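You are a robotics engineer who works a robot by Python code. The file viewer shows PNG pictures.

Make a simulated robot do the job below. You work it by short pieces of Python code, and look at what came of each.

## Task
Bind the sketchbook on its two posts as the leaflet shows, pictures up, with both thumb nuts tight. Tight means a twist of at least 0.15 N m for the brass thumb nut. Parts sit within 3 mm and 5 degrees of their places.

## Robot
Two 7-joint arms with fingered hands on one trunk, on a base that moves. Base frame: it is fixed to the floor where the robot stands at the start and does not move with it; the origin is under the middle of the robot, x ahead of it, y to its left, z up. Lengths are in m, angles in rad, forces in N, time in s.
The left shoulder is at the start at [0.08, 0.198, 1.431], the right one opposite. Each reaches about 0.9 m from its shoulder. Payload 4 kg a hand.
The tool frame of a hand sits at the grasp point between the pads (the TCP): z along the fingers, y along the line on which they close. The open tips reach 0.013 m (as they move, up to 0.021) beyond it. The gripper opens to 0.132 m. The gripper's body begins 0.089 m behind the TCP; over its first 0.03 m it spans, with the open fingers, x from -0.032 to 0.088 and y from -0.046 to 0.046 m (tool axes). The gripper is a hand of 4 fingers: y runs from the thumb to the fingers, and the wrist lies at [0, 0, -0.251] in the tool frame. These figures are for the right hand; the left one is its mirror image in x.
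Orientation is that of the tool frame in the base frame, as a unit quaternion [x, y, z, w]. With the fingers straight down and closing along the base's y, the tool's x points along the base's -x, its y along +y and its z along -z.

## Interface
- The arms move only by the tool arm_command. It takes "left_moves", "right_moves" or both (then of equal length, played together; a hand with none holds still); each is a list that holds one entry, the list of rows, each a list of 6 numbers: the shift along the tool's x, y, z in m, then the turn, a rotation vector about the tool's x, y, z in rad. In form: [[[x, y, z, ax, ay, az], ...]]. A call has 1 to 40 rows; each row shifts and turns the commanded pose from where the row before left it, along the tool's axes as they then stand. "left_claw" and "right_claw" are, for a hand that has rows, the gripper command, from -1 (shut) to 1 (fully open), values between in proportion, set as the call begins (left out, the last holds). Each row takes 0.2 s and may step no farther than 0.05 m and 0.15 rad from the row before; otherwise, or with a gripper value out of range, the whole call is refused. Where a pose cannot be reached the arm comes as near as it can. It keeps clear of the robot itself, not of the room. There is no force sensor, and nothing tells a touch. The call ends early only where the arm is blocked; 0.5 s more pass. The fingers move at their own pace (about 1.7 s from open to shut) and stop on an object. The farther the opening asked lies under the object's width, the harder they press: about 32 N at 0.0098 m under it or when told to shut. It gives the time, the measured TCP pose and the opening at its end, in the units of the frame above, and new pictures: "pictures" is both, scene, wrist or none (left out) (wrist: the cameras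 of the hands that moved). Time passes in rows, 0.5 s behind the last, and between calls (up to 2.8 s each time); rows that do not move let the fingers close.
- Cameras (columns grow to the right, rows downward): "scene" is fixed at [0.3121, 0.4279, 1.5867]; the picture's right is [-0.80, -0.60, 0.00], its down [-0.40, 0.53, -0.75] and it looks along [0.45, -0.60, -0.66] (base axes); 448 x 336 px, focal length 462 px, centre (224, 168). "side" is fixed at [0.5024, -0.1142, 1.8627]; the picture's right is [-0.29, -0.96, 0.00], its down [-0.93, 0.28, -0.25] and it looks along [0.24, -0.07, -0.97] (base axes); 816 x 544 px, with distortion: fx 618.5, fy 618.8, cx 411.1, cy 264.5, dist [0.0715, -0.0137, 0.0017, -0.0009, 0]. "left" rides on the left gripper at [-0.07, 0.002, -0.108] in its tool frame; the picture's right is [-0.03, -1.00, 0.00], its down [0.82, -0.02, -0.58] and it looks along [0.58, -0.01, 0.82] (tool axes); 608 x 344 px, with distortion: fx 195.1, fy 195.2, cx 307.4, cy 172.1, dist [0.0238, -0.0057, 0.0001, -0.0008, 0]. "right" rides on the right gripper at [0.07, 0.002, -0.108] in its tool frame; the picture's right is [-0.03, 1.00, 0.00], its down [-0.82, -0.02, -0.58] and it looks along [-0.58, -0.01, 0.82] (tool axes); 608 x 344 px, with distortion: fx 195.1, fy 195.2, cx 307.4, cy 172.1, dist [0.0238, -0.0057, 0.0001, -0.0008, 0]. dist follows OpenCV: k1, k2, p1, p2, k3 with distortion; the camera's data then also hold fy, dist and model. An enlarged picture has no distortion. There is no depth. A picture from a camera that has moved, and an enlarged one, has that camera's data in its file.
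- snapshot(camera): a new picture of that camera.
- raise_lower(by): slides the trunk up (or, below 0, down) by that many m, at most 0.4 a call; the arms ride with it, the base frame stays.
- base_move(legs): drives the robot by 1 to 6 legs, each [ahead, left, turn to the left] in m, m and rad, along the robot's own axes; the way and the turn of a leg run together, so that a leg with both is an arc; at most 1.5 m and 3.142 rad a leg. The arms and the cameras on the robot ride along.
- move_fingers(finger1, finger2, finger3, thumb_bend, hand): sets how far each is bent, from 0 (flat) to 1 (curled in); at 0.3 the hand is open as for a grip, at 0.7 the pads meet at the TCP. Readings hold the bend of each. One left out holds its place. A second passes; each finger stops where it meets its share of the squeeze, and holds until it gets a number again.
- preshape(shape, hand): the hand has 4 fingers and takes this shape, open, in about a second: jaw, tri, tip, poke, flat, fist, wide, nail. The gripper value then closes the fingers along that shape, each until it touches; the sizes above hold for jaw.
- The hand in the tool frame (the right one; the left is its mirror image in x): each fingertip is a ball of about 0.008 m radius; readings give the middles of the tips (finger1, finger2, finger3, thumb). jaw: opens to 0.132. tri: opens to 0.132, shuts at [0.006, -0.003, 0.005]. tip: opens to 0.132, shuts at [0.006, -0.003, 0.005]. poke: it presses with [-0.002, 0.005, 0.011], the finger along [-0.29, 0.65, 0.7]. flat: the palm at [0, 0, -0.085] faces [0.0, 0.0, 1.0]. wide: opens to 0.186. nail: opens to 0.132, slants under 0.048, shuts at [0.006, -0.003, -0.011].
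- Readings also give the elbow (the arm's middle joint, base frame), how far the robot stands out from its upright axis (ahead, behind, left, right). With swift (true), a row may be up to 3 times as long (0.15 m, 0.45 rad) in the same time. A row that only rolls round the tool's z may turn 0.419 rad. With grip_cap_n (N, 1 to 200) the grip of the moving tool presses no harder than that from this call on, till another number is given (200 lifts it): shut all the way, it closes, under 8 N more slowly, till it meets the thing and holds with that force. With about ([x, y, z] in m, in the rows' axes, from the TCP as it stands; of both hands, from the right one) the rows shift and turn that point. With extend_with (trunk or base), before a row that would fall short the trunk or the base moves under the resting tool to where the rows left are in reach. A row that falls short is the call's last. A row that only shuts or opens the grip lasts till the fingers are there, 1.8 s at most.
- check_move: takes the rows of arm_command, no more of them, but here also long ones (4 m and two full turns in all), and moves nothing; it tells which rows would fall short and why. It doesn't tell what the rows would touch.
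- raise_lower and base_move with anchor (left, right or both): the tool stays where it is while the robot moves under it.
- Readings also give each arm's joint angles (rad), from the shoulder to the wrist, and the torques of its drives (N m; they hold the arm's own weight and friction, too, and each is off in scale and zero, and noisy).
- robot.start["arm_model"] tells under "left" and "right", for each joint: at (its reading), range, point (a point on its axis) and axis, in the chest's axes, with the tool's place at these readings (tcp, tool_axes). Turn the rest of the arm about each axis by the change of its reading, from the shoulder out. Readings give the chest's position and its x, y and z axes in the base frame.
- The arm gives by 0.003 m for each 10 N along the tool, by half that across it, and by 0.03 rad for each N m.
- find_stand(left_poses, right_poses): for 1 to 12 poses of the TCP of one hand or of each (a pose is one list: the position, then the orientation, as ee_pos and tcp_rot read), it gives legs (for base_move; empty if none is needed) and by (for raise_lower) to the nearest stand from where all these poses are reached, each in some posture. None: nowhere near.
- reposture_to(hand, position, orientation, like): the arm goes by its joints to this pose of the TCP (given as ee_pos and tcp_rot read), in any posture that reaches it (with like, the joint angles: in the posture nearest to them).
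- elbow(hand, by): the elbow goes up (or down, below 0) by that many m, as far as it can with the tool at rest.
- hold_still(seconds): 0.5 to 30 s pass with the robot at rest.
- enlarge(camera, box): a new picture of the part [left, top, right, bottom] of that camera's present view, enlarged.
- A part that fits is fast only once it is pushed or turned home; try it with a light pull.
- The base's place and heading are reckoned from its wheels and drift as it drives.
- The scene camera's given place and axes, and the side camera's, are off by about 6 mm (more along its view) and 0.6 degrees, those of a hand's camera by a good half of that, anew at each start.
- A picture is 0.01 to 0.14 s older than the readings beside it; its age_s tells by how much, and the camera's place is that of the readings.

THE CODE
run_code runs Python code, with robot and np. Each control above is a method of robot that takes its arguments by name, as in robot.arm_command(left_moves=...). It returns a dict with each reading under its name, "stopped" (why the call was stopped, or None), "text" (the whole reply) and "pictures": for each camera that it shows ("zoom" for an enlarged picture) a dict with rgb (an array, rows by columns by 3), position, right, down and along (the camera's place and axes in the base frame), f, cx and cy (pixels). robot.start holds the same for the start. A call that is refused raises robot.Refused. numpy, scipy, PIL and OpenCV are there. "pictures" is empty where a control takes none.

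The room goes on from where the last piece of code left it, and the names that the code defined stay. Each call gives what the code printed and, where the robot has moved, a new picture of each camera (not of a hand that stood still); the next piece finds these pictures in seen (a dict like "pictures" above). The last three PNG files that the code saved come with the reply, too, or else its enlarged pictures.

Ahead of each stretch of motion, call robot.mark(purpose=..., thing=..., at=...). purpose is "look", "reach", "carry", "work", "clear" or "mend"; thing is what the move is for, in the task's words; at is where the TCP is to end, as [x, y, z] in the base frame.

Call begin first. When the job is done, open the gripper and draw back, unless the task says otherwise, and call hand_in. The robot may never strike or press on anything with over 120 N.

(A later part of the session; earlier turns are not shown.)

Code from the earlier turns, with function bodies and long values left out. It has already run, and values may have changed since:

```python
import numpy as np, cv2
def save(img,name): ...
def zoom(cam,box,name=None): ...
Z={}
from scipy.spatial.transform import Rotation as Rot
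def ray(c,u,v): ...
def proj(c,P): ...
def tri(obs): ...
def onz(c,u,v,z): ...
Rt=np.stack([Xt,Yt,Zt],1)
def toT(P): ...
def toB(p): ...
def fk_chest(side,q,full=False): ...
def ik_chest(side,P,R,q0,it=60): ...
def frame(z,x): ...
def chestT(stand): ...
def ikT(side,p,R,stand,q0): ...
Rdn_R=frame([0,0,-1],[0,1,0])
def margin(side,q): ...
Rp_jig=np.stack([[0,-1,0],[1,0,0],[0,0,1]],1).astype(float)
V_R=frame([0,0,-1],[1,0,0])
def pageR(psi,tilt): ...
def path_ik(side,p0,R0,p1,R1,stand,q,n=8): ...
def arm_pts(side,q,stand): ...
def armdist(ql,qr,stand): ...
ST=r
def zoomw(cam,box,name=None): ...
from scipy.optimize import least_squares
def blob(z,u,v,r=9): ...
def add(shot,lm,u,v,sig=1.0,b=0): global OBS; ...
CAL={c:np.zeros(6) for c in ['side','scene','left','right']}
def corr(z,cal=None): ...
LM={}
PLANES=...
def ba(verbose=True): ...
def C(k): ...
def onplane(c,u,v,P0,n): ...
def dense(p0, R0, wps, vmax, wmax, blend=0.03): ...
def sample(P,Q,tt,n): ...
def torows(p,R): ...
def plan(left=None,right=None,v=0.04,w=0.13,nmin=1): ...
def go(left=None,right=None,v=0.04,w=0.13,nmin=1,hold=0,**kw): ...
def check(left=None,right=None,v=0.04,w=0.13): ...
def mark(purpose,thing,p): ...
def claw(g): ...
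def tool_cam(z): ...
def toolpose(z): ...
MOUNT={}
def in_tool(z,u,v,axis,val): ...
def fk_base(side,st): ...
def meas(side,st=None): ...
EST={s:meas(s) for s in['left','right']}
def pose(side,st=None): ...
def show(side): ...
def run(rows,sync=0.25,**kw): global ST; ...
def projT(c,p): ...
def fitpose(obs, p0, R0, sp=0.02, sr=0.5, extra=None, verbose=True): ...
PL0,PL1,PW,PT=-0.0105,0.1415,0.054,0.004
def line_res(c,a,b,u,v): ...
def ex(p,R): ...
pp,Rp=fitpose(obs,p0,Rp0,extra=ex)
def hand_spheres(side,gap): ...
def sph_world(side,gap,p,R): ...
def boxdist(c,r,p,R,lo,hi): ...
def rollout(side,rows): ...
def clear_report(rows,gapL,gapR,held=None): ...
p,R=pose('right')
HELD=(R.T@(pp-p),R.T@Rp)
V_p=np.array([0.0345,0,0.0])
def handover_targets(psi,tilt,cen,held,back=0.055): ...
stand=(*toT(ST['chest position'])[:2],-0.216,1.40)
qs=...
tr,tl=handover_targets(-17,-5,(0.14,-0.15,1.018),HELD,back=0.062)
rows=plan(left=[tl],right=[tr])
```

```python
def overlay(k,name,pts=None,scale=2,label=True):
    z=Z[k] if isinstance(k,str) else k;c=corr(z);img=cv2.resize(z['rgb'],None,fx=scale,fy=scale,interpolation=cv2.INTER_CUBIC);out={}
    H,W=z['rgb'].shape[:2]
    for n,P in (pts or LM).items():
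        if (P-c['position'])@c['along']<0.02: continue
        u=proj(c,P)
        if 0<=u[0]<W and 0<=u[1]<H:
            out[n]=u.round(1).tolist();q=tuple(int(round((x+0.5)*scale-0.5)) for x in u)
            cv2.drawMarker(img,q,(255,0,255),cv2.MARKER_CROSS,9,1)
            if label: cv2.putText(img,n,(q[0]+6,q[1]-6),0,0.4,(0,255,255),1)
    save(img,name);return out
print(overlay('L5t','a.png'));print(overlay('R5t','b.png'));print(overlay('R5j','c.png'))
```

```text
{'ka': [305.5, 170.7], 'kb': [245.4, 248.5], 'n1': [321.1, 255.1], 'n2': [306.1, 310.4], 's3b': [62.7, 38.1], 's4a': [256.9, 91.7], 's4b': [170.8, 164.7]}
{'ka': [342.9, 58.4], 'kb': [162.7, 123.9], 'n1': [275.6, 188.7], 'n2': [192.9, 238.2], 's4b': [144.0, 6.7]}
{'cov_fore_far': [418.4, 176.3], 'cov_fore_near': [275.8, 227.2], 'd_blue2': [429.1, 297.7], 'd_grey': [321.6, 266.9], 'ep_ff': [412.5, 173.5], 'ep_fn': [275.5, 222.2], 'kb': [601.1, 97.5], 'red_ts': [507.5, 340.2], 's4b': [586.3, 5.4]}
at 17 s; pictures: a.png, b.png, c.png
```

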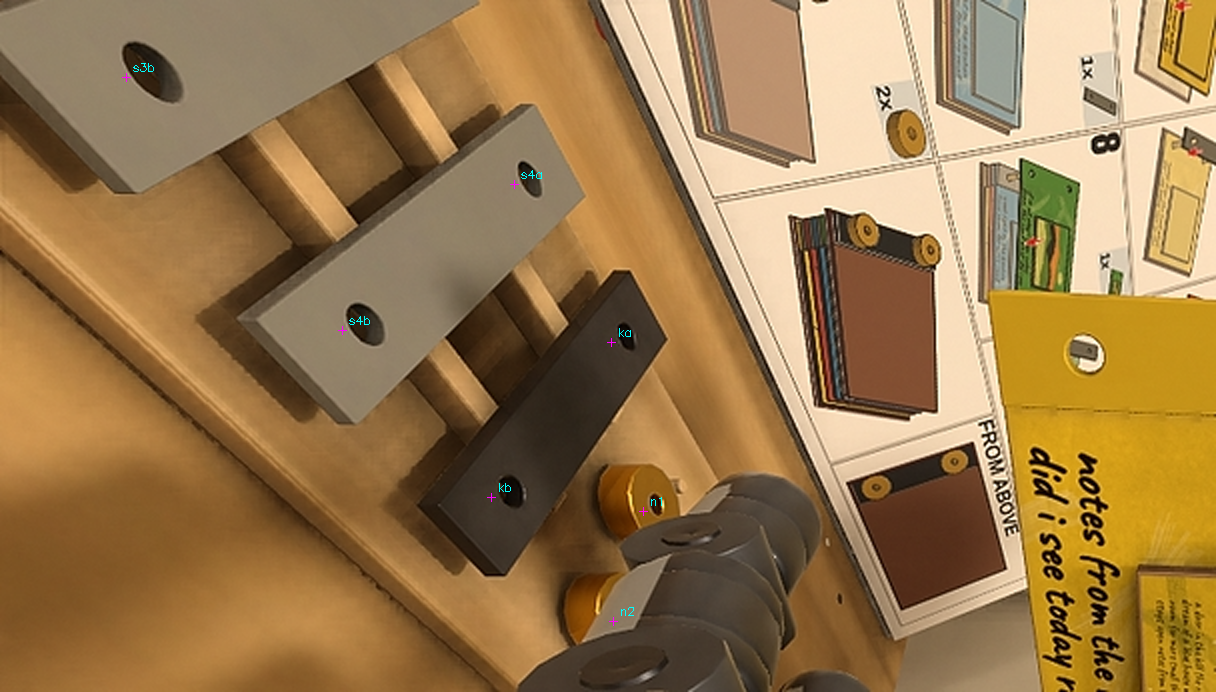

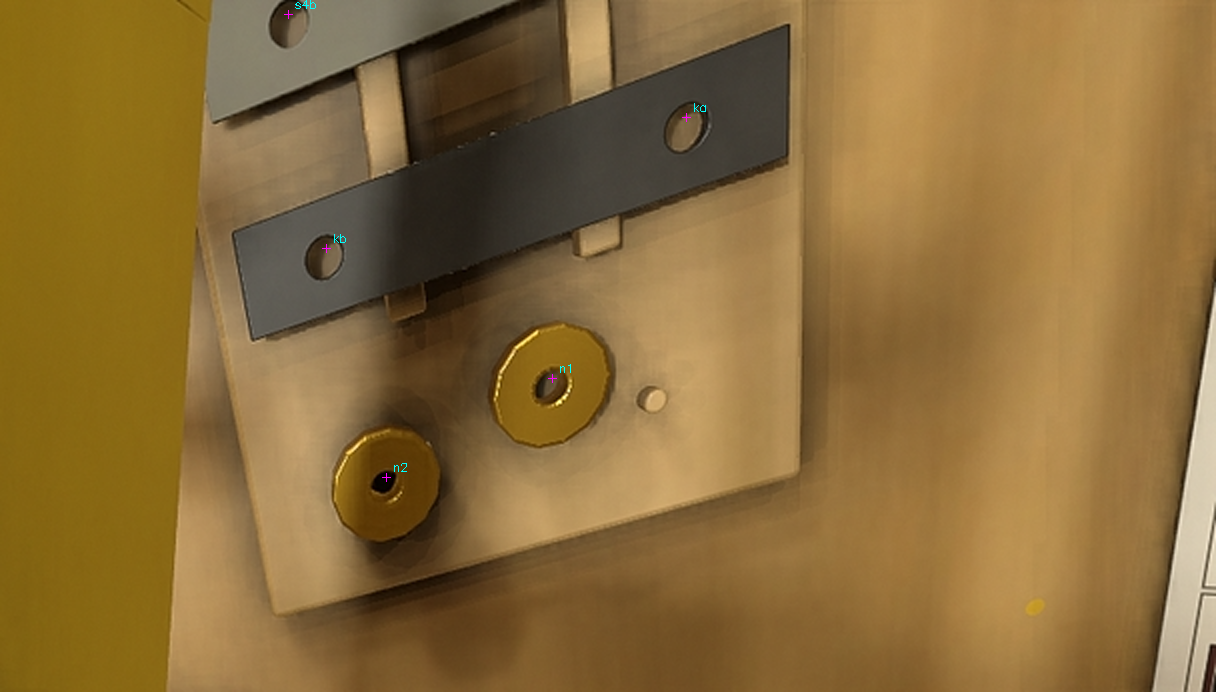

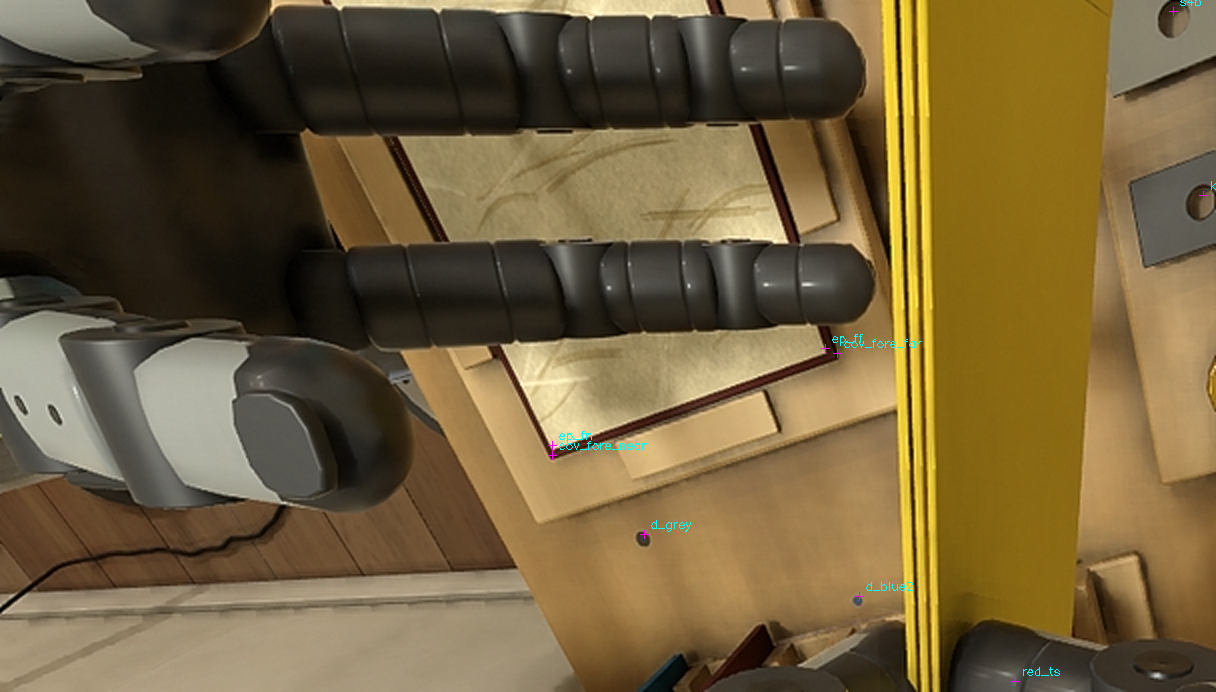

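```python
h=lambda u,v:((u+0.5)/2-0.5,(v+0.5)/2-0.5)
for lm,uv in {'s3b':(153,72),'s4a':(530,179),'s4b':(365,324),'ka':(626,336),'kb':(512,491),'n1':(656,503)}.items(): add('L5t',lm,*h(*uv),0.6)
for lm,uv in {'s4b':(289,23),'ka':(687,127),'kb':(324,257),'n1':(552,385),'n2':(386,486)}.items(): add('R5t',lm,*h(*uv),0.6)
add('R5j','d_grey',*h(643,539),0.5,7);add('R5j','d_blue2',*h(857,601),0.6);add('R5j','cov_fore_far',*h(837,358),1);add('R5j','cov_fore_near',*h(552,459),1)
# page points as landmarks
for lm,(a,b,c_) in {'y_ts':((445,37),(125,154),(146,306)),'y_bs':((156,25),(121,297),(190,383)),'y_h1':((392,64),(134,170),(190,304)),'y_h2':((206,57),(131,264),(215,357))}.items():
    add('L5z',lm,*a,0.8);add('Sc5',lm,*b,1.0);add('S5',lm,*c_,1.5)
PLANES[4]=lambda n:n[-3:] in('_ts','_tf') and n.split('_')[0] in('red','green','yel','blue')
for lm,uv in {'ka':(198,213),'kb':(343,348),'s4a':(112,298),'s4b':(258,435),'s3a':(24,383),'s3b':(171,522)}.items(): add('S5',lm,*uv,0.7)
ba()
for n in LM: print(n,toT(LM[n]))
def tipsW(side,st):
    p=np.array(st[side+'_ee_pos']);R=Rot.from_quat(st[side+'_tcp_rot']).as_matrix();return [p+R@f for f in st[side+'_fingertips']]
def draw_tips(k,name,sides=('left','right'),st=None,scale=2):
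    z=Z[k];c=corr(z);img=cv2.resize(z['rgb'],None,fx=scale,fy=scale,interpolation=cv2.INTER_CUBIC)
    for s in sides:
        if z['cam']==s:
            p,R=toolpose(z);tp=[p+R@f for f in (st or ST)[s+'_fingertips']]
        else: tp=tipsW(s,st or ST)
        for P in tp:
            d=P-c['position']
            if d@c['along']<0.02: continue
            e1=np.cross(d,[0.3,0.2,1]);e1/=np.linalg.norm(e1);e2=np.cross(d,e1);e2/=np.linalg.norm(e2)
            a=np.linspace(0,2*np.pi,40)[:,None];u=(proj(c,P+0.008*(np.cos(a)*e1+np.sin(a)*e2))+0.5)*scale-0.5
            cv2.polylines(img,[np.round(u).astype(np.int32)],True,(0,255,255),1)
    save(img,name)
draw_tips('L5','a.png');draw_tips('R5j','b.png');draw_tips('S5','c.png',scale=1)
```

```text
L1_jig rms 0.36 []
L5t rms 0.13 []
L5z rms 0.27 []
R1_jig rms 0.52 []
R1_rack rms 0.58 []
R5j rms 0.18 []
R5t rms 0.16 []
S5 rms 0.42 []
Sc5 rms 0.37 []
jig_scene rms 0.49 []
jig_side rms 0.42 []
rack_scene rms 1.73 []
rack_side rms 0.41 []
tray_scene rms 0.27 []
tray_side rms 0.33 []
side [-3.8  2.6  1. ] [ 0.13  0.17 -0.27]
scene [ -5.1   4.2 -12.3] [0.59 0.31 0.26]
left [ 1.2  1.  -6.3] [-0.21 -0.01 -0.32]
right [-0.3 -1.1 -3.1] [ 0.11 -0.09 -0.05]
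blue_tf [-0.0553 -0.3823  0.9344]
blue_ts [-0.0549 -0.23    0.9344]
cov_fore_far [ 0.0569 -0.146   0.8377]
cov_fore_near [-0.0577 -0.1464  0.8377]
cov_spine_far [0.0571 0.0137 0.8377]
cov_spine_near [-0.0577  0.0138  0.8377]
cov_tf [-0.0119 -0.3863  0.94  ]
cov_ts [-0.0122 -0.2268  0.9429]
d_blue [-0.0367  0.074   0.8179]
d_blue2 [ 0.027  -0.2296  0.818 ]
d_dark [ 0.3301 -0.0237  0.8179]
d_grey [-0.049  -0.1844  0.8179]
d_teal [0.0355 0.0838 0.8179]
d_white [0.2455 0.1392 0.8179]
d_yel [-0.0859  0.0234  0.818 ]
ep_ff [ 0.0541 -0.1433  0.839 ]
ep_fn [-0.0552 -0.1432  0.8391]
ep_sf [ 0.0544 -0.0106  0.8391]
ep_sn [-0.0547 -0.0109  0.8389]
green_tf [ 0.0654 -0.3828  0.9344]
green_ts [ 0.066  -0.2296  0.9344]
ka [ 0.2465 -0.1393  0.8391]
kb [ 0.1741 -0.1392  0.8397]
n1 [ 0.2182 -0.1789  0.8376]
n2 [ 0.1803 -0.1896  0.8374]
red_tf [ 0.1052 -0.3824  0.9344]
red_ts [ 0.1059 -0.2303  0.9345]
s1a [0.2467 0.0294 0.8382]
s1b [0.174  0.0293 0.8382]
s2a [ 0.2464 -0.013   0.8382]
s2b [ 0.1741 -0.013   0.8382]
s3a [ 0.2464 -0.0549  0.8382]
s3b [ 0.174  -0.0551  0.8382]
s4a [ 0.2465 -0.0971  0.8382]
s4b [ 0.1741 -0.0971  0.8382]
yel_tf [ 0.0249 -0.3834  0.9344]
yel_ts [ 0.0254 -0.2299  0.9344]
y_bs [ 0.1643 -0.0843  0.9667]
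y_h1 [ 0.1525 -0.0926  1.056 ]
y_h2 [ 0.159  -0.0937  0.9844]
y_ts [ 0.1545 -0.0826  1.0745]
at 17 s; pictures: a.png, b.png, c.png
```

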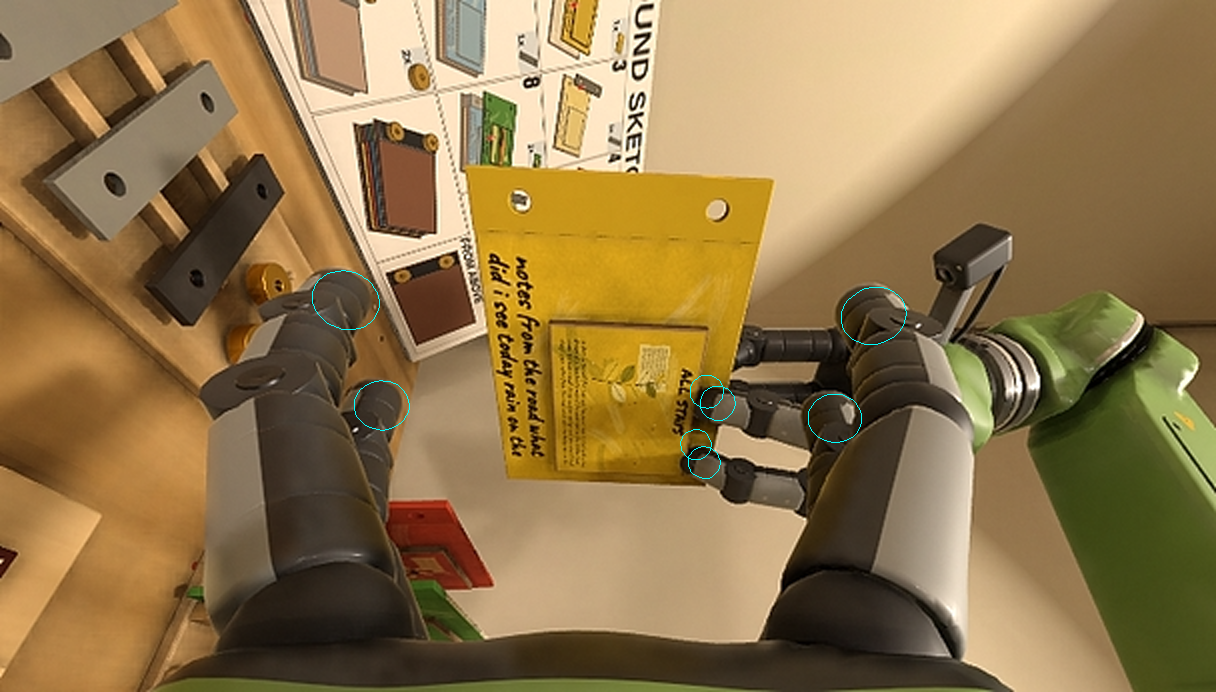

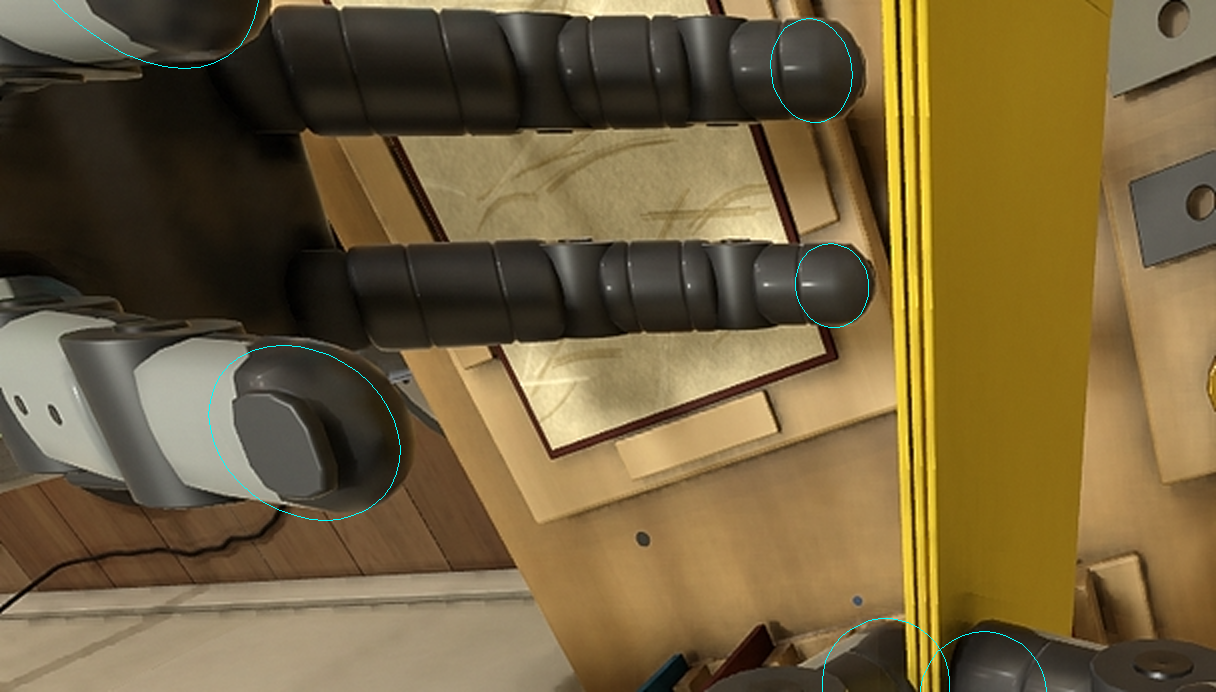

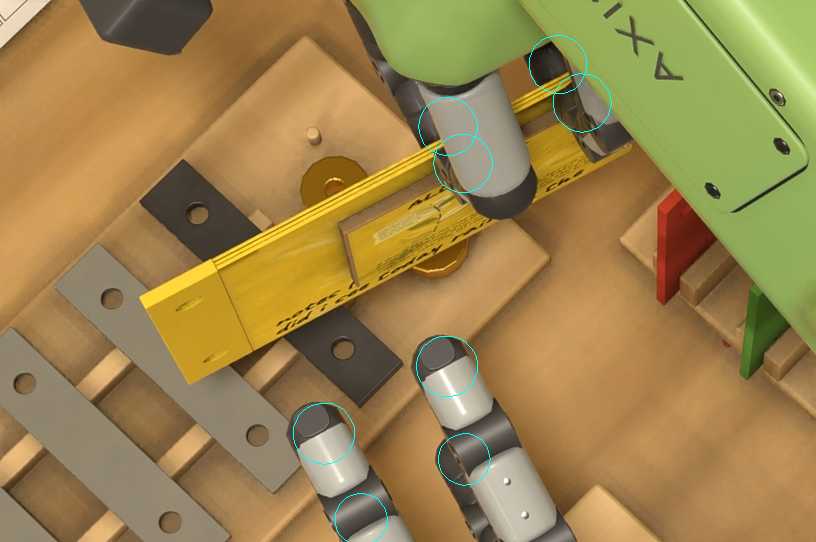

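```python
PL0,PL1,PW=-0.0103,0.1425,0.0541
f=0.002
obs=[(C('L5z'),(PL0,PW,f),445,37,1),(C('L5z'),(PL0,-PW,f),156,25,1),(C('L5z'),(0,0.036,f),392,64,1),(C('L5z'),(0,-0.036,f),206,57,1),(C('L5z'),(PL1,-PW,f),196,318,1),
(C('Sc5'),(PL0,PW,f),125,154,1.5),(C('Sc5'),(PL0,-PW,f),121,297,1.5),(C('S5'),(PL0,PW,f),146,306,2),(C('S5'),(PL0,-PW,f),190,383,2),(C('R5'),(PL1,PW,0),304,332,1.5)]
p,R=pose('right')
pp,Rp=fitpose(obs,p+R@HELD[0],R@HELD[1]);print(pp,Rp.round(3),'diff to predicted',(pp-p-R@HELD[0])*1000,np.degrees(Rot.from_matrix(Rp@(R@HELD[1]).T).as_rotvec()))
HELD_Y=(R.T@(pp-p),R.T@Rp)
tl=(pp+Rp@[0.0345,0,0.007],Rp@V_R)
rows=plan(left=[tl],v=0.02);clear_report(rows,0.132,0.004,HELD_Y)
r=check(left=[tl],v=0.02)
```

```text
res [ 0.1  0.1 -0.2  0.5  0.4  0.2  0.7 -0.2 -0.5  0.6 -0.3  1.  -0.1 -0.2 -0.5  0.6  0.1 -0.7  0.8 -0.8]
[ 0.1583 -0.0937  1.0205] [[-0.303 -0.094 -0.948]
 [-0.953  0.021  0.302]
 [-0.009  0.995 -0.095]] diff to predicted [ 0.8048 -0.9563  2.3422] [ 0.3407 -0.5571 -0.6288]
hand-hand 0.013  left-page 0.007  left-rack 0.079  left lowest 0.930 right-wall 0.221
5 rows: every row is in reach
left fingertips at the last pose, as now bent (base frame): [[0.787, -0.054, 0.946], [0.795, -0.089, 0.946], [0.781, -0.094, 1.093], [0.774, -0.059, 1.093]]
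at 17 s; pictures: scene, side
```

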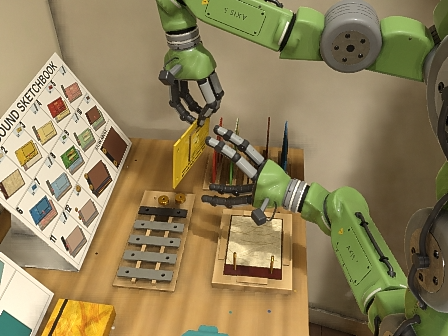

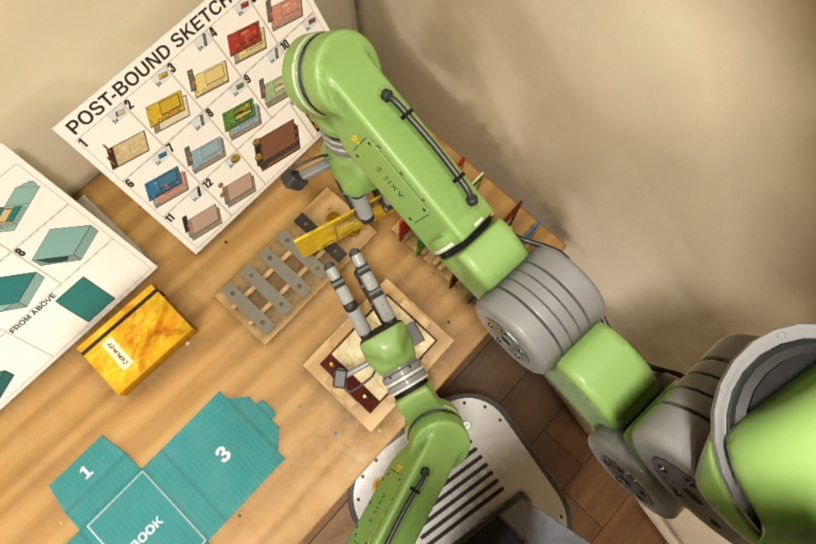

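```python
mark('reach','yellow page',tl[0])
run(rows,left_claw=claw(0.126))
print(ST['left_fingertips'])
Z['R6']=zoomw('right',[200,0,420,130],'a.png')
Z['S6']=zoom('side',[280,190,416,290],'b.png');Z['S6']['cam']='side'
Z['Sc6']=zoom('scene',[150,100,260,210],'c.png');Z['Sc6']['cam']='scene'
```

```text
left p [ 0.1413 -0.124   1.019 ] d [ 0.1  0.4 -0.5] dR [-0.27  0.12  0.09] gap 0.1253 q [-0.944, -0.119, -0.061, 1.66, 1.096, 1.019, 1.492]
[[-0.0176, 0.0713, 0.0046], [0.0181, 0.0708, 0.0049], [0.0186, -0.0715, 0.0052], [-0.0175, -0.0713, 0.0045]]
at 18 s; pictures: scene, left, side, a.png, b.png, c.png
```

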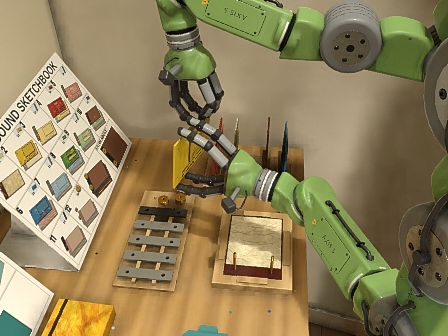

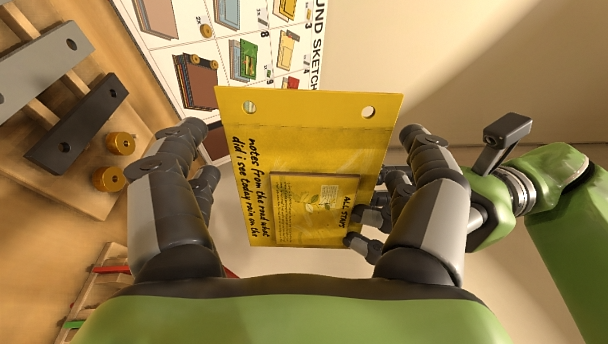

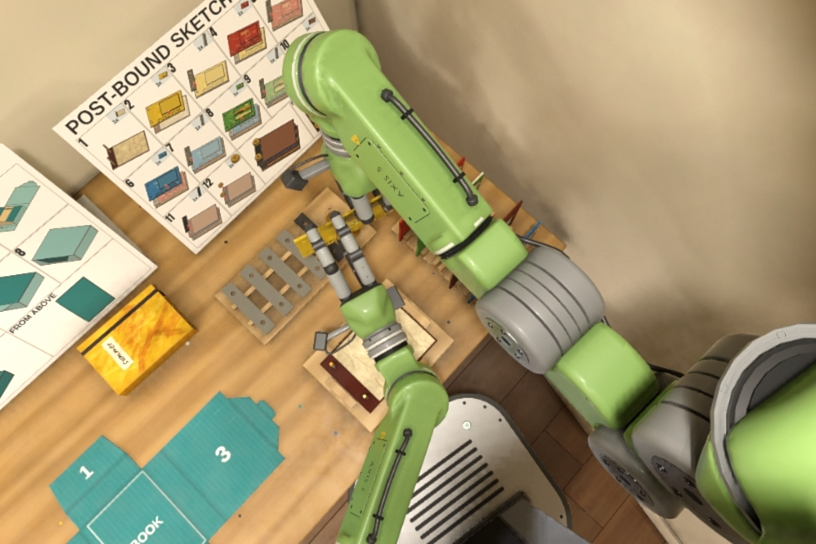

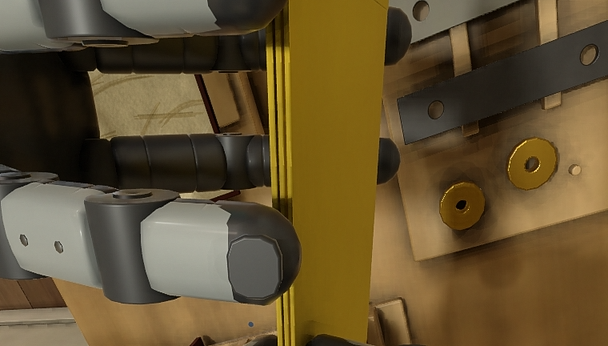

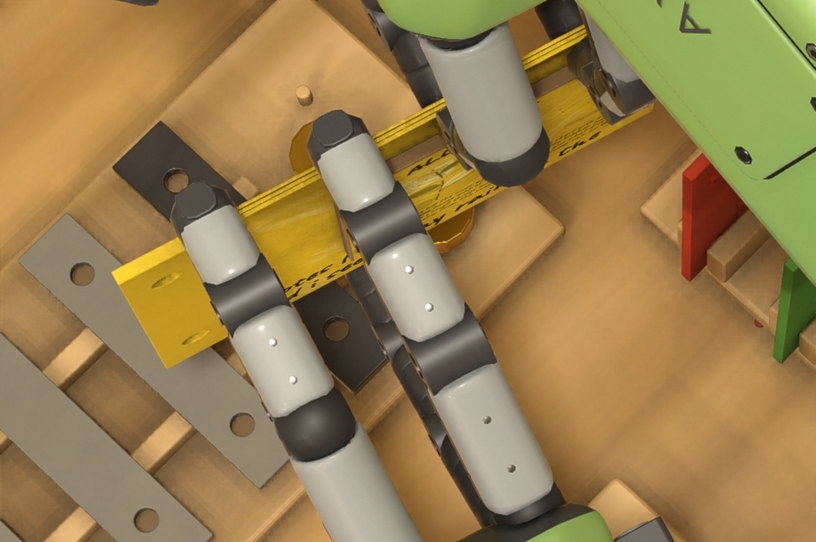

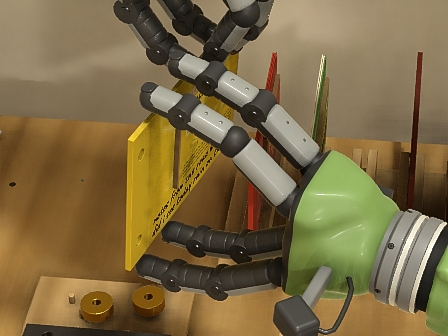

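```python
tl=(pp+Rp@[0.0345,0,0.002],Rp@V_R)
mark('reach','yellow page',tl[0])
go(left=[tl],v=0.01)
run({'left':[[0.]*6]},left_claw=-1,grip_cap_n=16)
print(ST['left_fingertips'],ST['left_bend'])
Z['R6']=zoomw('right',[200,0,420,130],'a.png')
Z['L6']=zoomw('left',[160,60,460,260],'b.png')
```

```text
left p [ 0.1451 -0.1247  1.0207] d [-0.8  1.3  0.7] dR [-0.27  0.12  0.09] gap 0.1253 q [-0.937, -0.113, -0.058, 1.658, 1.101, 1.007, 1.492]
left p [ 0.1453 -0.1246  1.0207] d [-0.5  1.   0.5] dR [-0.02  0.07  0.02] gap 0.1061 q [-0.935, -0.113, -0.058, 1.656, 1.101, 1.007, 1.492]
[[-0.0178, 0.0584, 0.006], [0.0181, 0.0596, 0.006], [0.0179, -0.0609, 0.005], [-0.0172, -0.0621, 0.0057]] [0.39, 0.39, 0.38, 0.37]
at 21 s; pictures: scene, left, side, a.png, b.png
```

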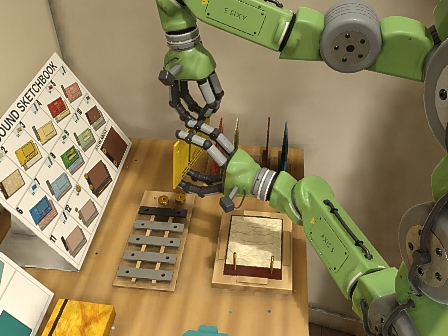

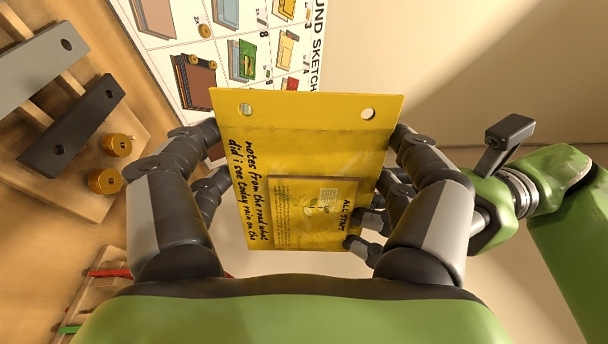

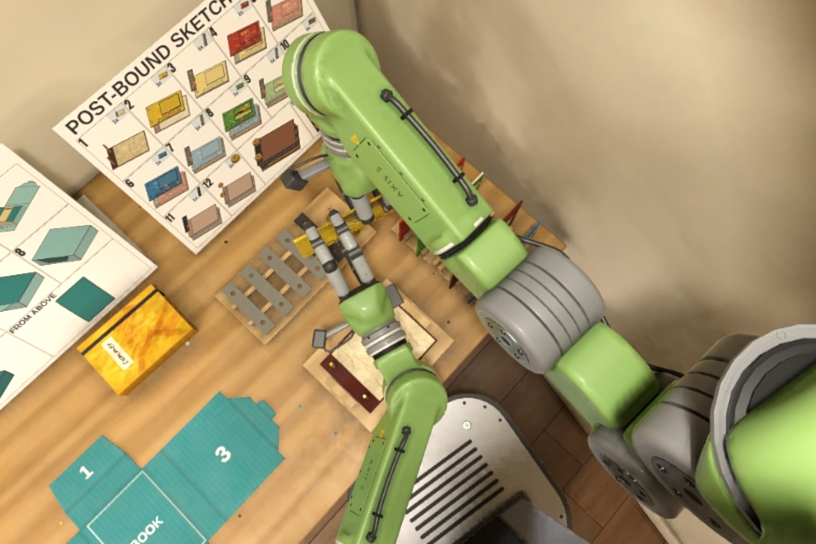

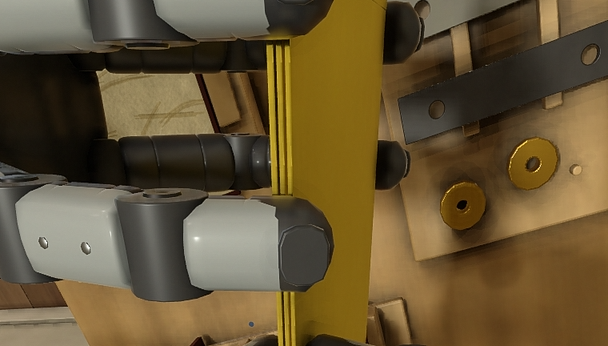

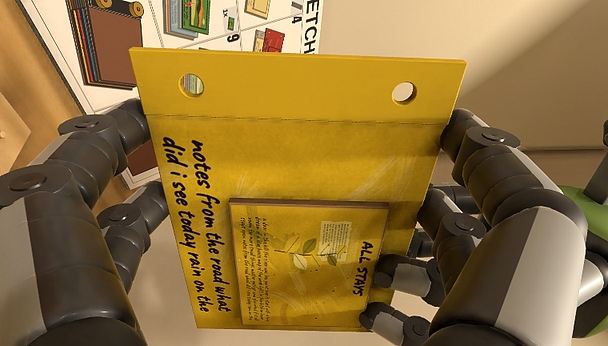

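```python
def edge_pts(z,P0,P1,n=25,rng_=5):
    pass
def tcam(z):
    # corrected camera expressed in the tool frame (as if the tool frame were the table frame)
    s=z['cam'];d=CAL[s];R=MOUNT[s][1];c=dict(z);R2=R@Rot.from_rotvec(d[3:]).as_matrix()
    c['position']=toB(MOUNT[s][0]+R@d[:3]);c['right'],c['down'],c['along']=(Rt@R2).T;return c
from scipy.ndimage import map_coordinates,gaussian_filter
def model_edges(L0,L1,W,f,holes=True,sides='stbf',hr=0.004,Lmax=None):
    E=[]
    for t in np.linspace(0.06,0.94,22):
        w=-W+2*W*t;l=L0+((Lmax or L1)-L0)*t
        if 's' in sides: E.append(((L0,w,f),(0,1,0)))
        if 'f' in sides: E.append(((L1,w,f),(0,1,0)))
        if 't' in sides: E.append(((l,W,f),(1,0,0)))
        if 'b' in sides: E.append(((l,-W,f),(1,0,0)))
    if holes:
        for y in(0.036,-0.036):
            for a in np.linspace(0,2*np.pi,20,endpoint=False): E.append(((hr*np.cos(a),y+hr*np.sin(a),f),(-np.sin(a),np.cos(a),0)))
    return E
def find_edges(c,E,p,R,rad):
    im=gaussian_filter(c['rgb'].astype(float),(0.7,0.7,0));H,W=im.shape[:2];out=[]
    for q,t in E:
        a=projT(c,p+R@np.array(q));b=projT(c,p+R@(np.array(q)+1e-4*np.array(t)));d=(b-a)/np.linalg.norm(b-a);nn=np.array([-d[1],d[0]])
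        s=np.arange(-rad-1,rad+1.01,0.25);P=a+s[:,None]*nn
        if P.min()<1 or P[:,0].max()>W-2 or P[:,1].max()>H-2: continue
        v=np.stack([map_coordinates(im[...,k],[P[:,1],P[:,0]],order=1) for k in range(3)],1)
        g=np.linalg.norm(v[6:]-v[:-6],axis=1);ss=s[3:-3];g2=g*np.exp(-0.5*(ss/(rad*0.9))**2);i=g2.argmax()
        if g[i]<10 or i in(0,len(g)-1): continue
        lo,hi=max(0,i-3),min(len(g),i+4);w=np.maximum(g[lo:hi]-0.6*g[i],0);out.append((q,nn,a+nn*(w@ss[lo:hi]/w.sum())))
    return out
def fit_edges(views,p0,R0,rads=(6,3,2),sp=0.003,sr=0.05,name=None,extra=None):
    p,R=p0,R0
    for rad in rads:
        M=[(c,find_edges(c,E,p,R,rad)) for c,E in views];M=[(c,np.array([m[0] for m in ms]),np.array([m[1] for m in ms]),np.array([m[2] for m in ms])) for c,ms in M if ms]
        def res(x):
            pp_=p0+x[:3];RR=R0@Rot.from_rotvec(x[3:]).as_matrix()
            o=[((projT(c,pp_+Q@RR.T)-U)*N).sum(1)/0.5 for c,Q,N,U in M]+[x[:3]/sp,x[3:]/sr]
            if extra: o.append(np.atleast_1d(extra(pp_,RR)))
            return np.concatenate(o)
        s=least_squares(res,np.r_[p-p0,Rot.from_matrix(R0.T@R).as_rotvec()],loss='cauchy',x_scale=0.001)
        p,R=p0+s.x[:3],R0@Rot.from_rotvec(s.x[3:]).as_matrix()
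    n=sum(len(m[1]) for m in M);e=abs(res(s.x)[:n])*0.5;print('edges',n,'median px %.2f'%np.median(e),'inliers',int((e<0.8).sum()))
    if name:
        c,E=views[0];img=cv2.resize(c['rgb'],None,fx=2,fy=2,interpolation=cv2.INTER_CUBIC)
        for q,t in E:
            u=(projT(c,p+R@np.array(q))+0.5)*2-0.5;cv2.circle(img,(int(round(u[0])),int(round(u[1]))),1,(255,0,255),-1)
        save(img,name)
    return p,R
def report_hold(h,ref=V_R.T):
    print('origin in tool (mm)',(h[0]*1000).round(2),'turn (deg, tool axes)',np.degrees(Rot.from_matrix(h[1]@ref.T).as_rotvec()).round(2))
ct=tcam(Z['L6']);h0=(-V_R.T@np.array([0.0345,0,0.002]),V_R.T)
obs=[(ct,(PL0,PW,f),466,63,1.5),(ct,(PL0,-PW,f),130,50,1.5),(ct,(0,0.036,f),405,93,1),(ct,(0,-0.036,f),191,85,1),(ct,(PL1,-PW,f),197,328,1)]
h=fitpose(obs,*h0);report_hold(h)
E=model_edges(PL0,PL1,PW,f)
HL=fit_edges([(ct,E)],*h,rads=(3,2),name='a.png');report_hold(HL)
```

```text
res [ 0.7  0.3 -0.4  0.3 -0.7 -0.3  0.5 -0.2 -0.   0. ]
origin in tool (mm) [-34.85   0.39   2.63] turn (deg, tool axes) [ 0.02 -0.41  0.38]
edges 121 median px 0.23 inliers 104
origin in tool (mm) [-34.76   0.29   2.89] turn (deg, tool axes) [-0.35 -0.43  0.52]
at 21 s; pictures: a.png
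```

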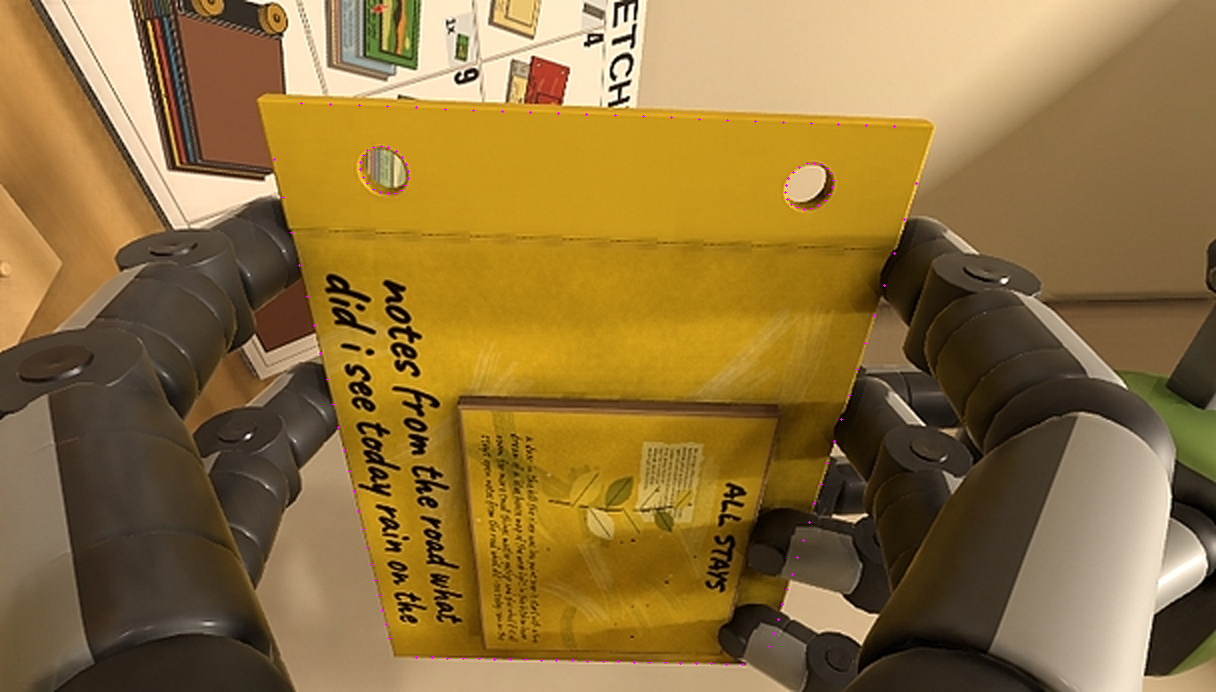

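```python
def draw_posts(k,name,P,scale=2,ztop=0.8925,zb=0.8377,cam=None):
    z=Z[k];c=cam or corr(z);img=cv2.resize(z['rgb'],None,fx=scale,fy=scale,interpolation=cv2.INTER_CUBIC)
    for x,y in P:
        for zz,rr in[(zb,0.003),(ztop-0.004,0.003),(ztop,0.0003)]:
            a=np.linspace(0,2*np.pi,30);u=(projT(c,np.stack([x+rr*np.cos(a),y+rr*np.sin(a),0*a+zz],1))+0.5)*scale-0.5
            cv2.polylines(img,[np.round(u).astype(np.int32)],True,(0,255,255),1)
    save(img,name)
for nm,(p,q,r_) in {'far':((251,299),(169,205),(104,90)),'near':((358,403),(191,324),(331,109))}.items():
    P,e=tri([(C('jig_side'),*p),(C('L1_jig'),*q),(C('posts_scene'),*r_)]);print(nm,toT(P),e)
POSTS=np.array([[0.0358,0.0002],[-0.0362,0.0002]])
draw_posts('posts_scene','a.png',POSTS);draw_posts('L1_jig','b.png',POSTS);draw_posts('posts_side','c.png',POSTS,scale=1)
```

```text
far [0.0357 0.0002 0.8898] [0.0004, 0.0005, 0.0004]
near [-0.0364  0.      0.8899] [0.0001, 0.0003, 0.0003]
at 21 s; pictures: a.png, b.png, c.png
```

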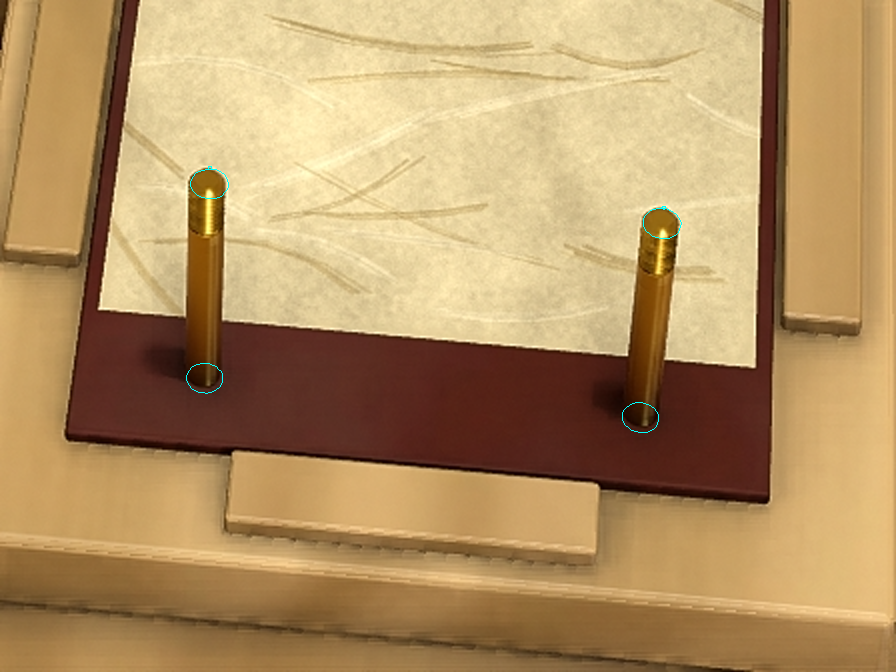

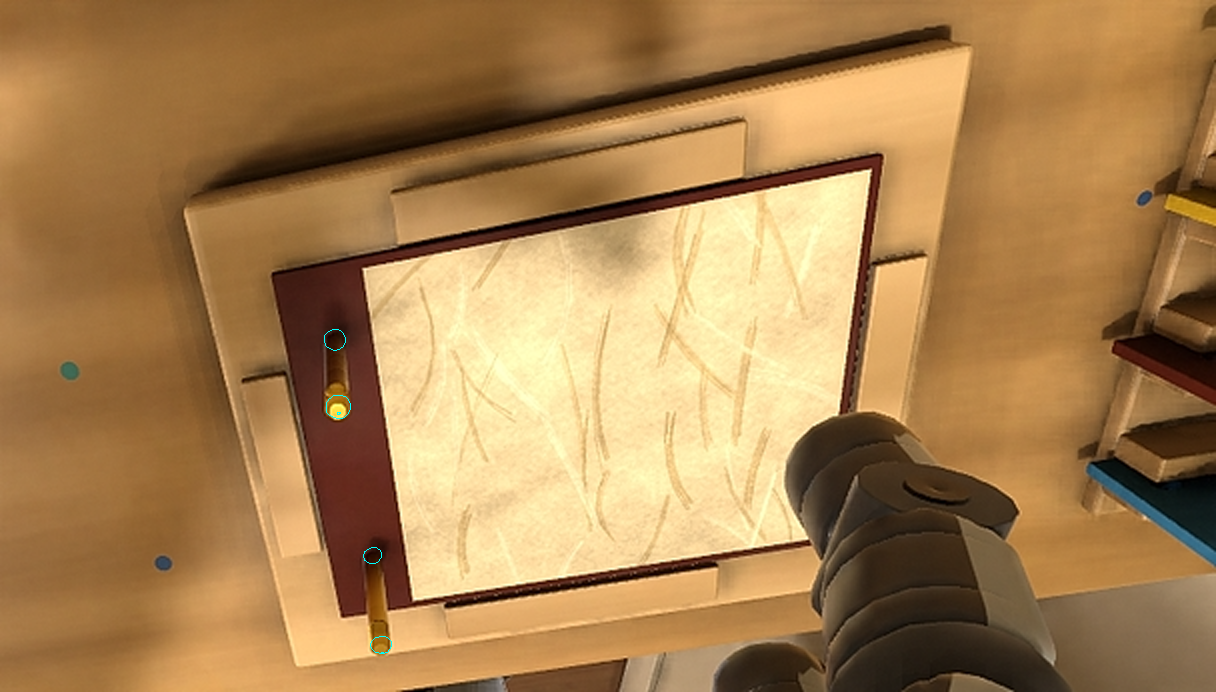

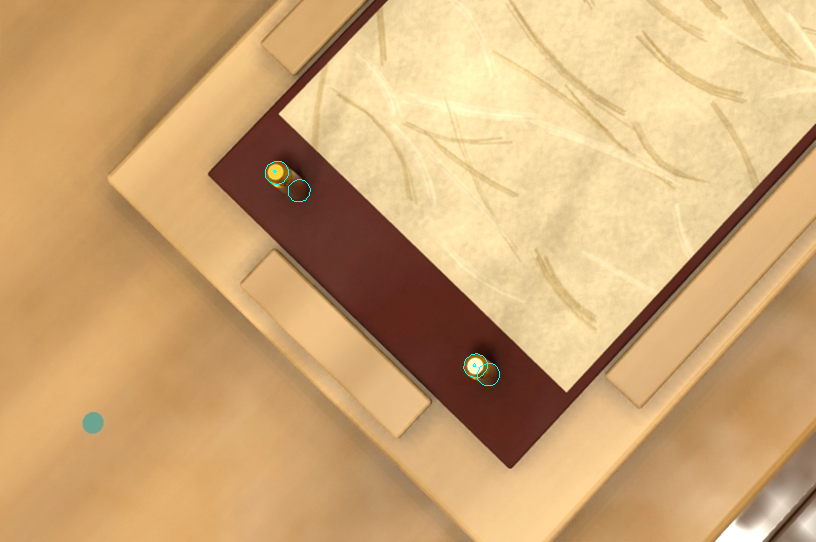

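```python
PC=np.array([-0.0002,0.0002]);ZTOP=0.8905
def tool_for(pobj,Robj,held):
    R=Robj@held[1].T;return np.array(pobj)-R@held[0],R
def page_pts(p,R,L1=0.146,W=0.057):
    g=np.array([[l,w,0] for l in np.linspace(-0.013,L1,9) for w in np.linspace(-W,W,7)]);return p+g@R.T
def clear2(rows,gapL,gapR,held):
    n=2*len(list(rows.values())[0])+1
    L=rollout('left',rows['left']) if 'left' in rows else [EST['left']]*n
    Rr=rollout('right',rows['right']) if 'right' in rows else [EST['right']]*n
    hh=[];rp=[];rack=[];post=[];rr_=[];wall=[]
    for (pl,Rl),(pr,R2) in zip(L,Rr):
        cl,rl=sph_world('left',gapL,pl,Rl);cr,rr=sph_world('right',gapR,pr,R2)
        hh.append((np.linalg.norm(cl[:,None]-cr[None],axis=2)-rl[:,None]-rr[None]).min())
        if held is not None:
            po,Ro=pl+Rl@held[0],Rl@held[1]
            rp.append(boxdist(cr,rr,po,Ro,(PL0,-PW,-.002),(PL1,PW,.002)))
            g=page_pts(po,Ro);cl=np.vstack([cl,g]);rl=np.r_[rl,np.full(len(g),0.002)]
        rack.append(boxdist(cl,rl,np.zeros(3),np.eye(3),(-0.06,-0.39,0.8),(0.11,-0.226,0.943)))
        post.append(boxdist(cl,rl,np.zeros(3),np.eye(3),(-0.04,-0.004,0.8),(0.04,0.004,ZTOP)))
        rr_.append(boxdist(cr,rr,np.zeros(3),np.eye(3),(-0.06,-0.39,0.8),(0.11,-0.226,0.943)));wall.append(((cr[:,1]+0.465+0.22*cr[:,0])*0.977-rr).min())
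    print('hand-hand %.3f left-rack %.3f right-rack %.3f right-wall %.3f'%(min(hh),min(rack),min(rr_),min(wall)))
    if rp: print(' right-page',np.round(rp[:16],3),min(rp))
    print(' posts',np.round(post[-14:],3),min(post))
def carry_plan(HL,nextX,zmid):
    p,R=pose('left');po,Ro=p+R@HL[0],R@HL[1]
    w1=tool_for(po-0.022*Ro[:,1]+0.012*Ro[:,2],Ro,HL)
    w2=tool_for([PC[0]+0.012,PC[1]-0.004,0.945],Rp_jig,HL)
    w3=tool_for([PC[0],PC[1],zmid],Rp_jig,HL)
    pr,Rr=pose('right')
    if nextX is None: right=None
    else: right=[(pr+[0,0,0.0005],Rr,0.0003),([nextX,-0.335,1.03],Rdn_R,0.018),([nextX,-0.35,0.978],Rdn_R,0.018)]
    return [w1+(0.015,),w2,w3+(0.02,)],right
lw,rw=carry_plan(HL,0.1059,0.899)
rows=plan(left=lw,right=rw);clear2(rows,0.106,0.018,HL)
r=check(left=lw,right=rw)
```

```text
hand-hand 0.014 left-rack -0.002 right-rack 0.021 right-wall 0.066
 right-page [0.004 0.005 0.004 0.003 0.005 0.007 0.01  0.009 0.009 0.009 0.01  0.01  0.011 0.014 0.02  0.027] 0.0026650166987315822
 posts [0.04  0.042 0.043 0.043 0.044 0.044 0.043 0.043 0.035 0.027 0.022 0.013 0.01  0.007] 0.0069109833912986
19 rows: every row is in reach
left fingertips at the last pose, as now bent (base frame): [[0.554, -0.083, 0.895], [0.571, -0.114, 0.896], [0.674, -0.053, 0.897], [0.657, -0.021, 0.896]]
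right fingertips at the last pose, as now bent (base frame): [[0.859, -0.269, 0.975], [0.877, -0.301, 0.975], [0.867, -0.307, 0.974], [0.848, -0.276, 0.975]]
at 21 s; pictures: scene, side
```

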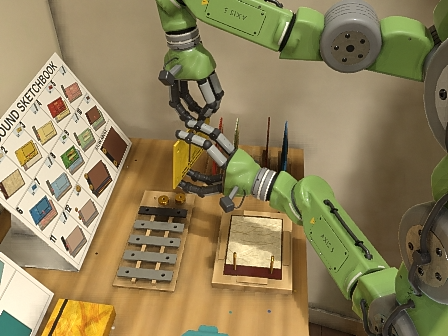

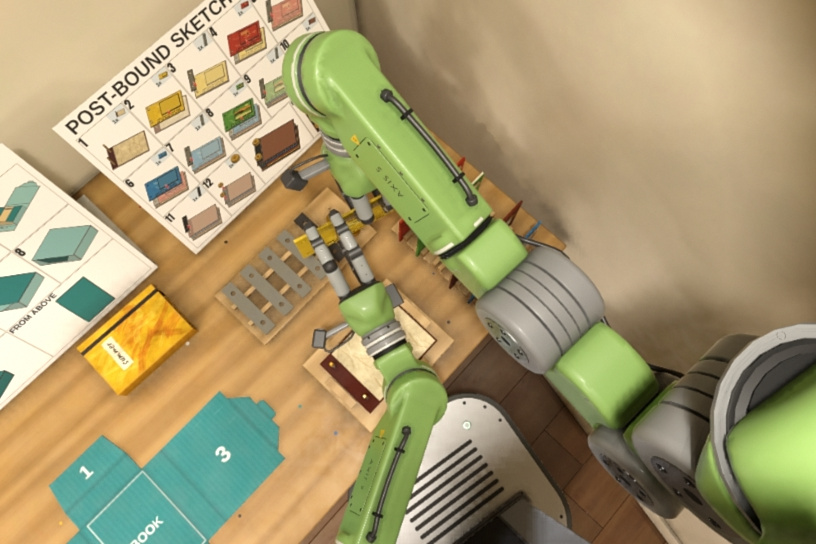

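```python
def carry_plan(HL,nextX,zmid):
    p,R=pose('left');po,Ro=p+R@HL[0],R@HL[1]
    w1=tool_for(po-0.017*Ro[:,1]-0.022*Ro[:,0]+0.002*Ro[:,2],Ro,HL)
    w2=tool_for([PC[0]+0.012,PC[1]-0.002,0.948],Rp_jig,HL)
    w3=tool_for([PC[0],PC[1],zmid],Rp_jig,HL)
    pr,Rr=pose('right')
    if nextX is None: right=None
    else: right=[(pr+0.015*Ro[:,0]+[0,0,0.002],Rr,0.009),([nextX,-0.335,1.04],Rdn_R,0.018),([nextX,-0.35,0.978],Rdn_R,0.018)]
    return [w1+(0.018,),w2,w3+(0.02,)],right
lw,rw=carry_plan(HL,0.1059,0.899)
rows=plan(left=lw,right=rw);clear2(rows,0.106,0.02,HL)
mark('clear','yellow page',pose('right')[0])
run({'right':[[0.]*6]},right_claw=claw(0.02))
Z['L6b']=zoomw('left',[160,60,460,260],'b.png')
h2=fit_edges([(tcam(Z['L6b']),E)],*HL,rads=(5,3,2));report_hold(h2)
```

```text
hand-hand 0.014 left-rack 0.016 right-rack 0.021 right-wall 0.066
 right-page [0.005 0.005 0.006 0.006 0.007 0.008 0.01  0.01  0.009 0.008 0.009 0.014 0.02  0.027 0.035 0.043] 0.005106530970165137
 posts [0.044 0.044 0.044 0.045 0.046 0.047 0.044 0.041 0.033 0.026 0.021 0.013 0.01  0.007] 0.006910983391298581
right p [ 0.1243 -0.1912  1.0694] d [-0.  -0.2  0.2] dR [ 0.02  0.02 -0.05] gap 0.0211 q [-0.143, -0.049, 1.557, 0.384, 1.881, 2.882, 2.065]
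edges 106 median px 0.63 inliers 59
origin in tool (mm) [-36.1    1.77   2.5 ] turn (deg, tool axes) [-0.37  0.1   0.35]
at 22 s; pictures: scene, right, left, side, b.png
```

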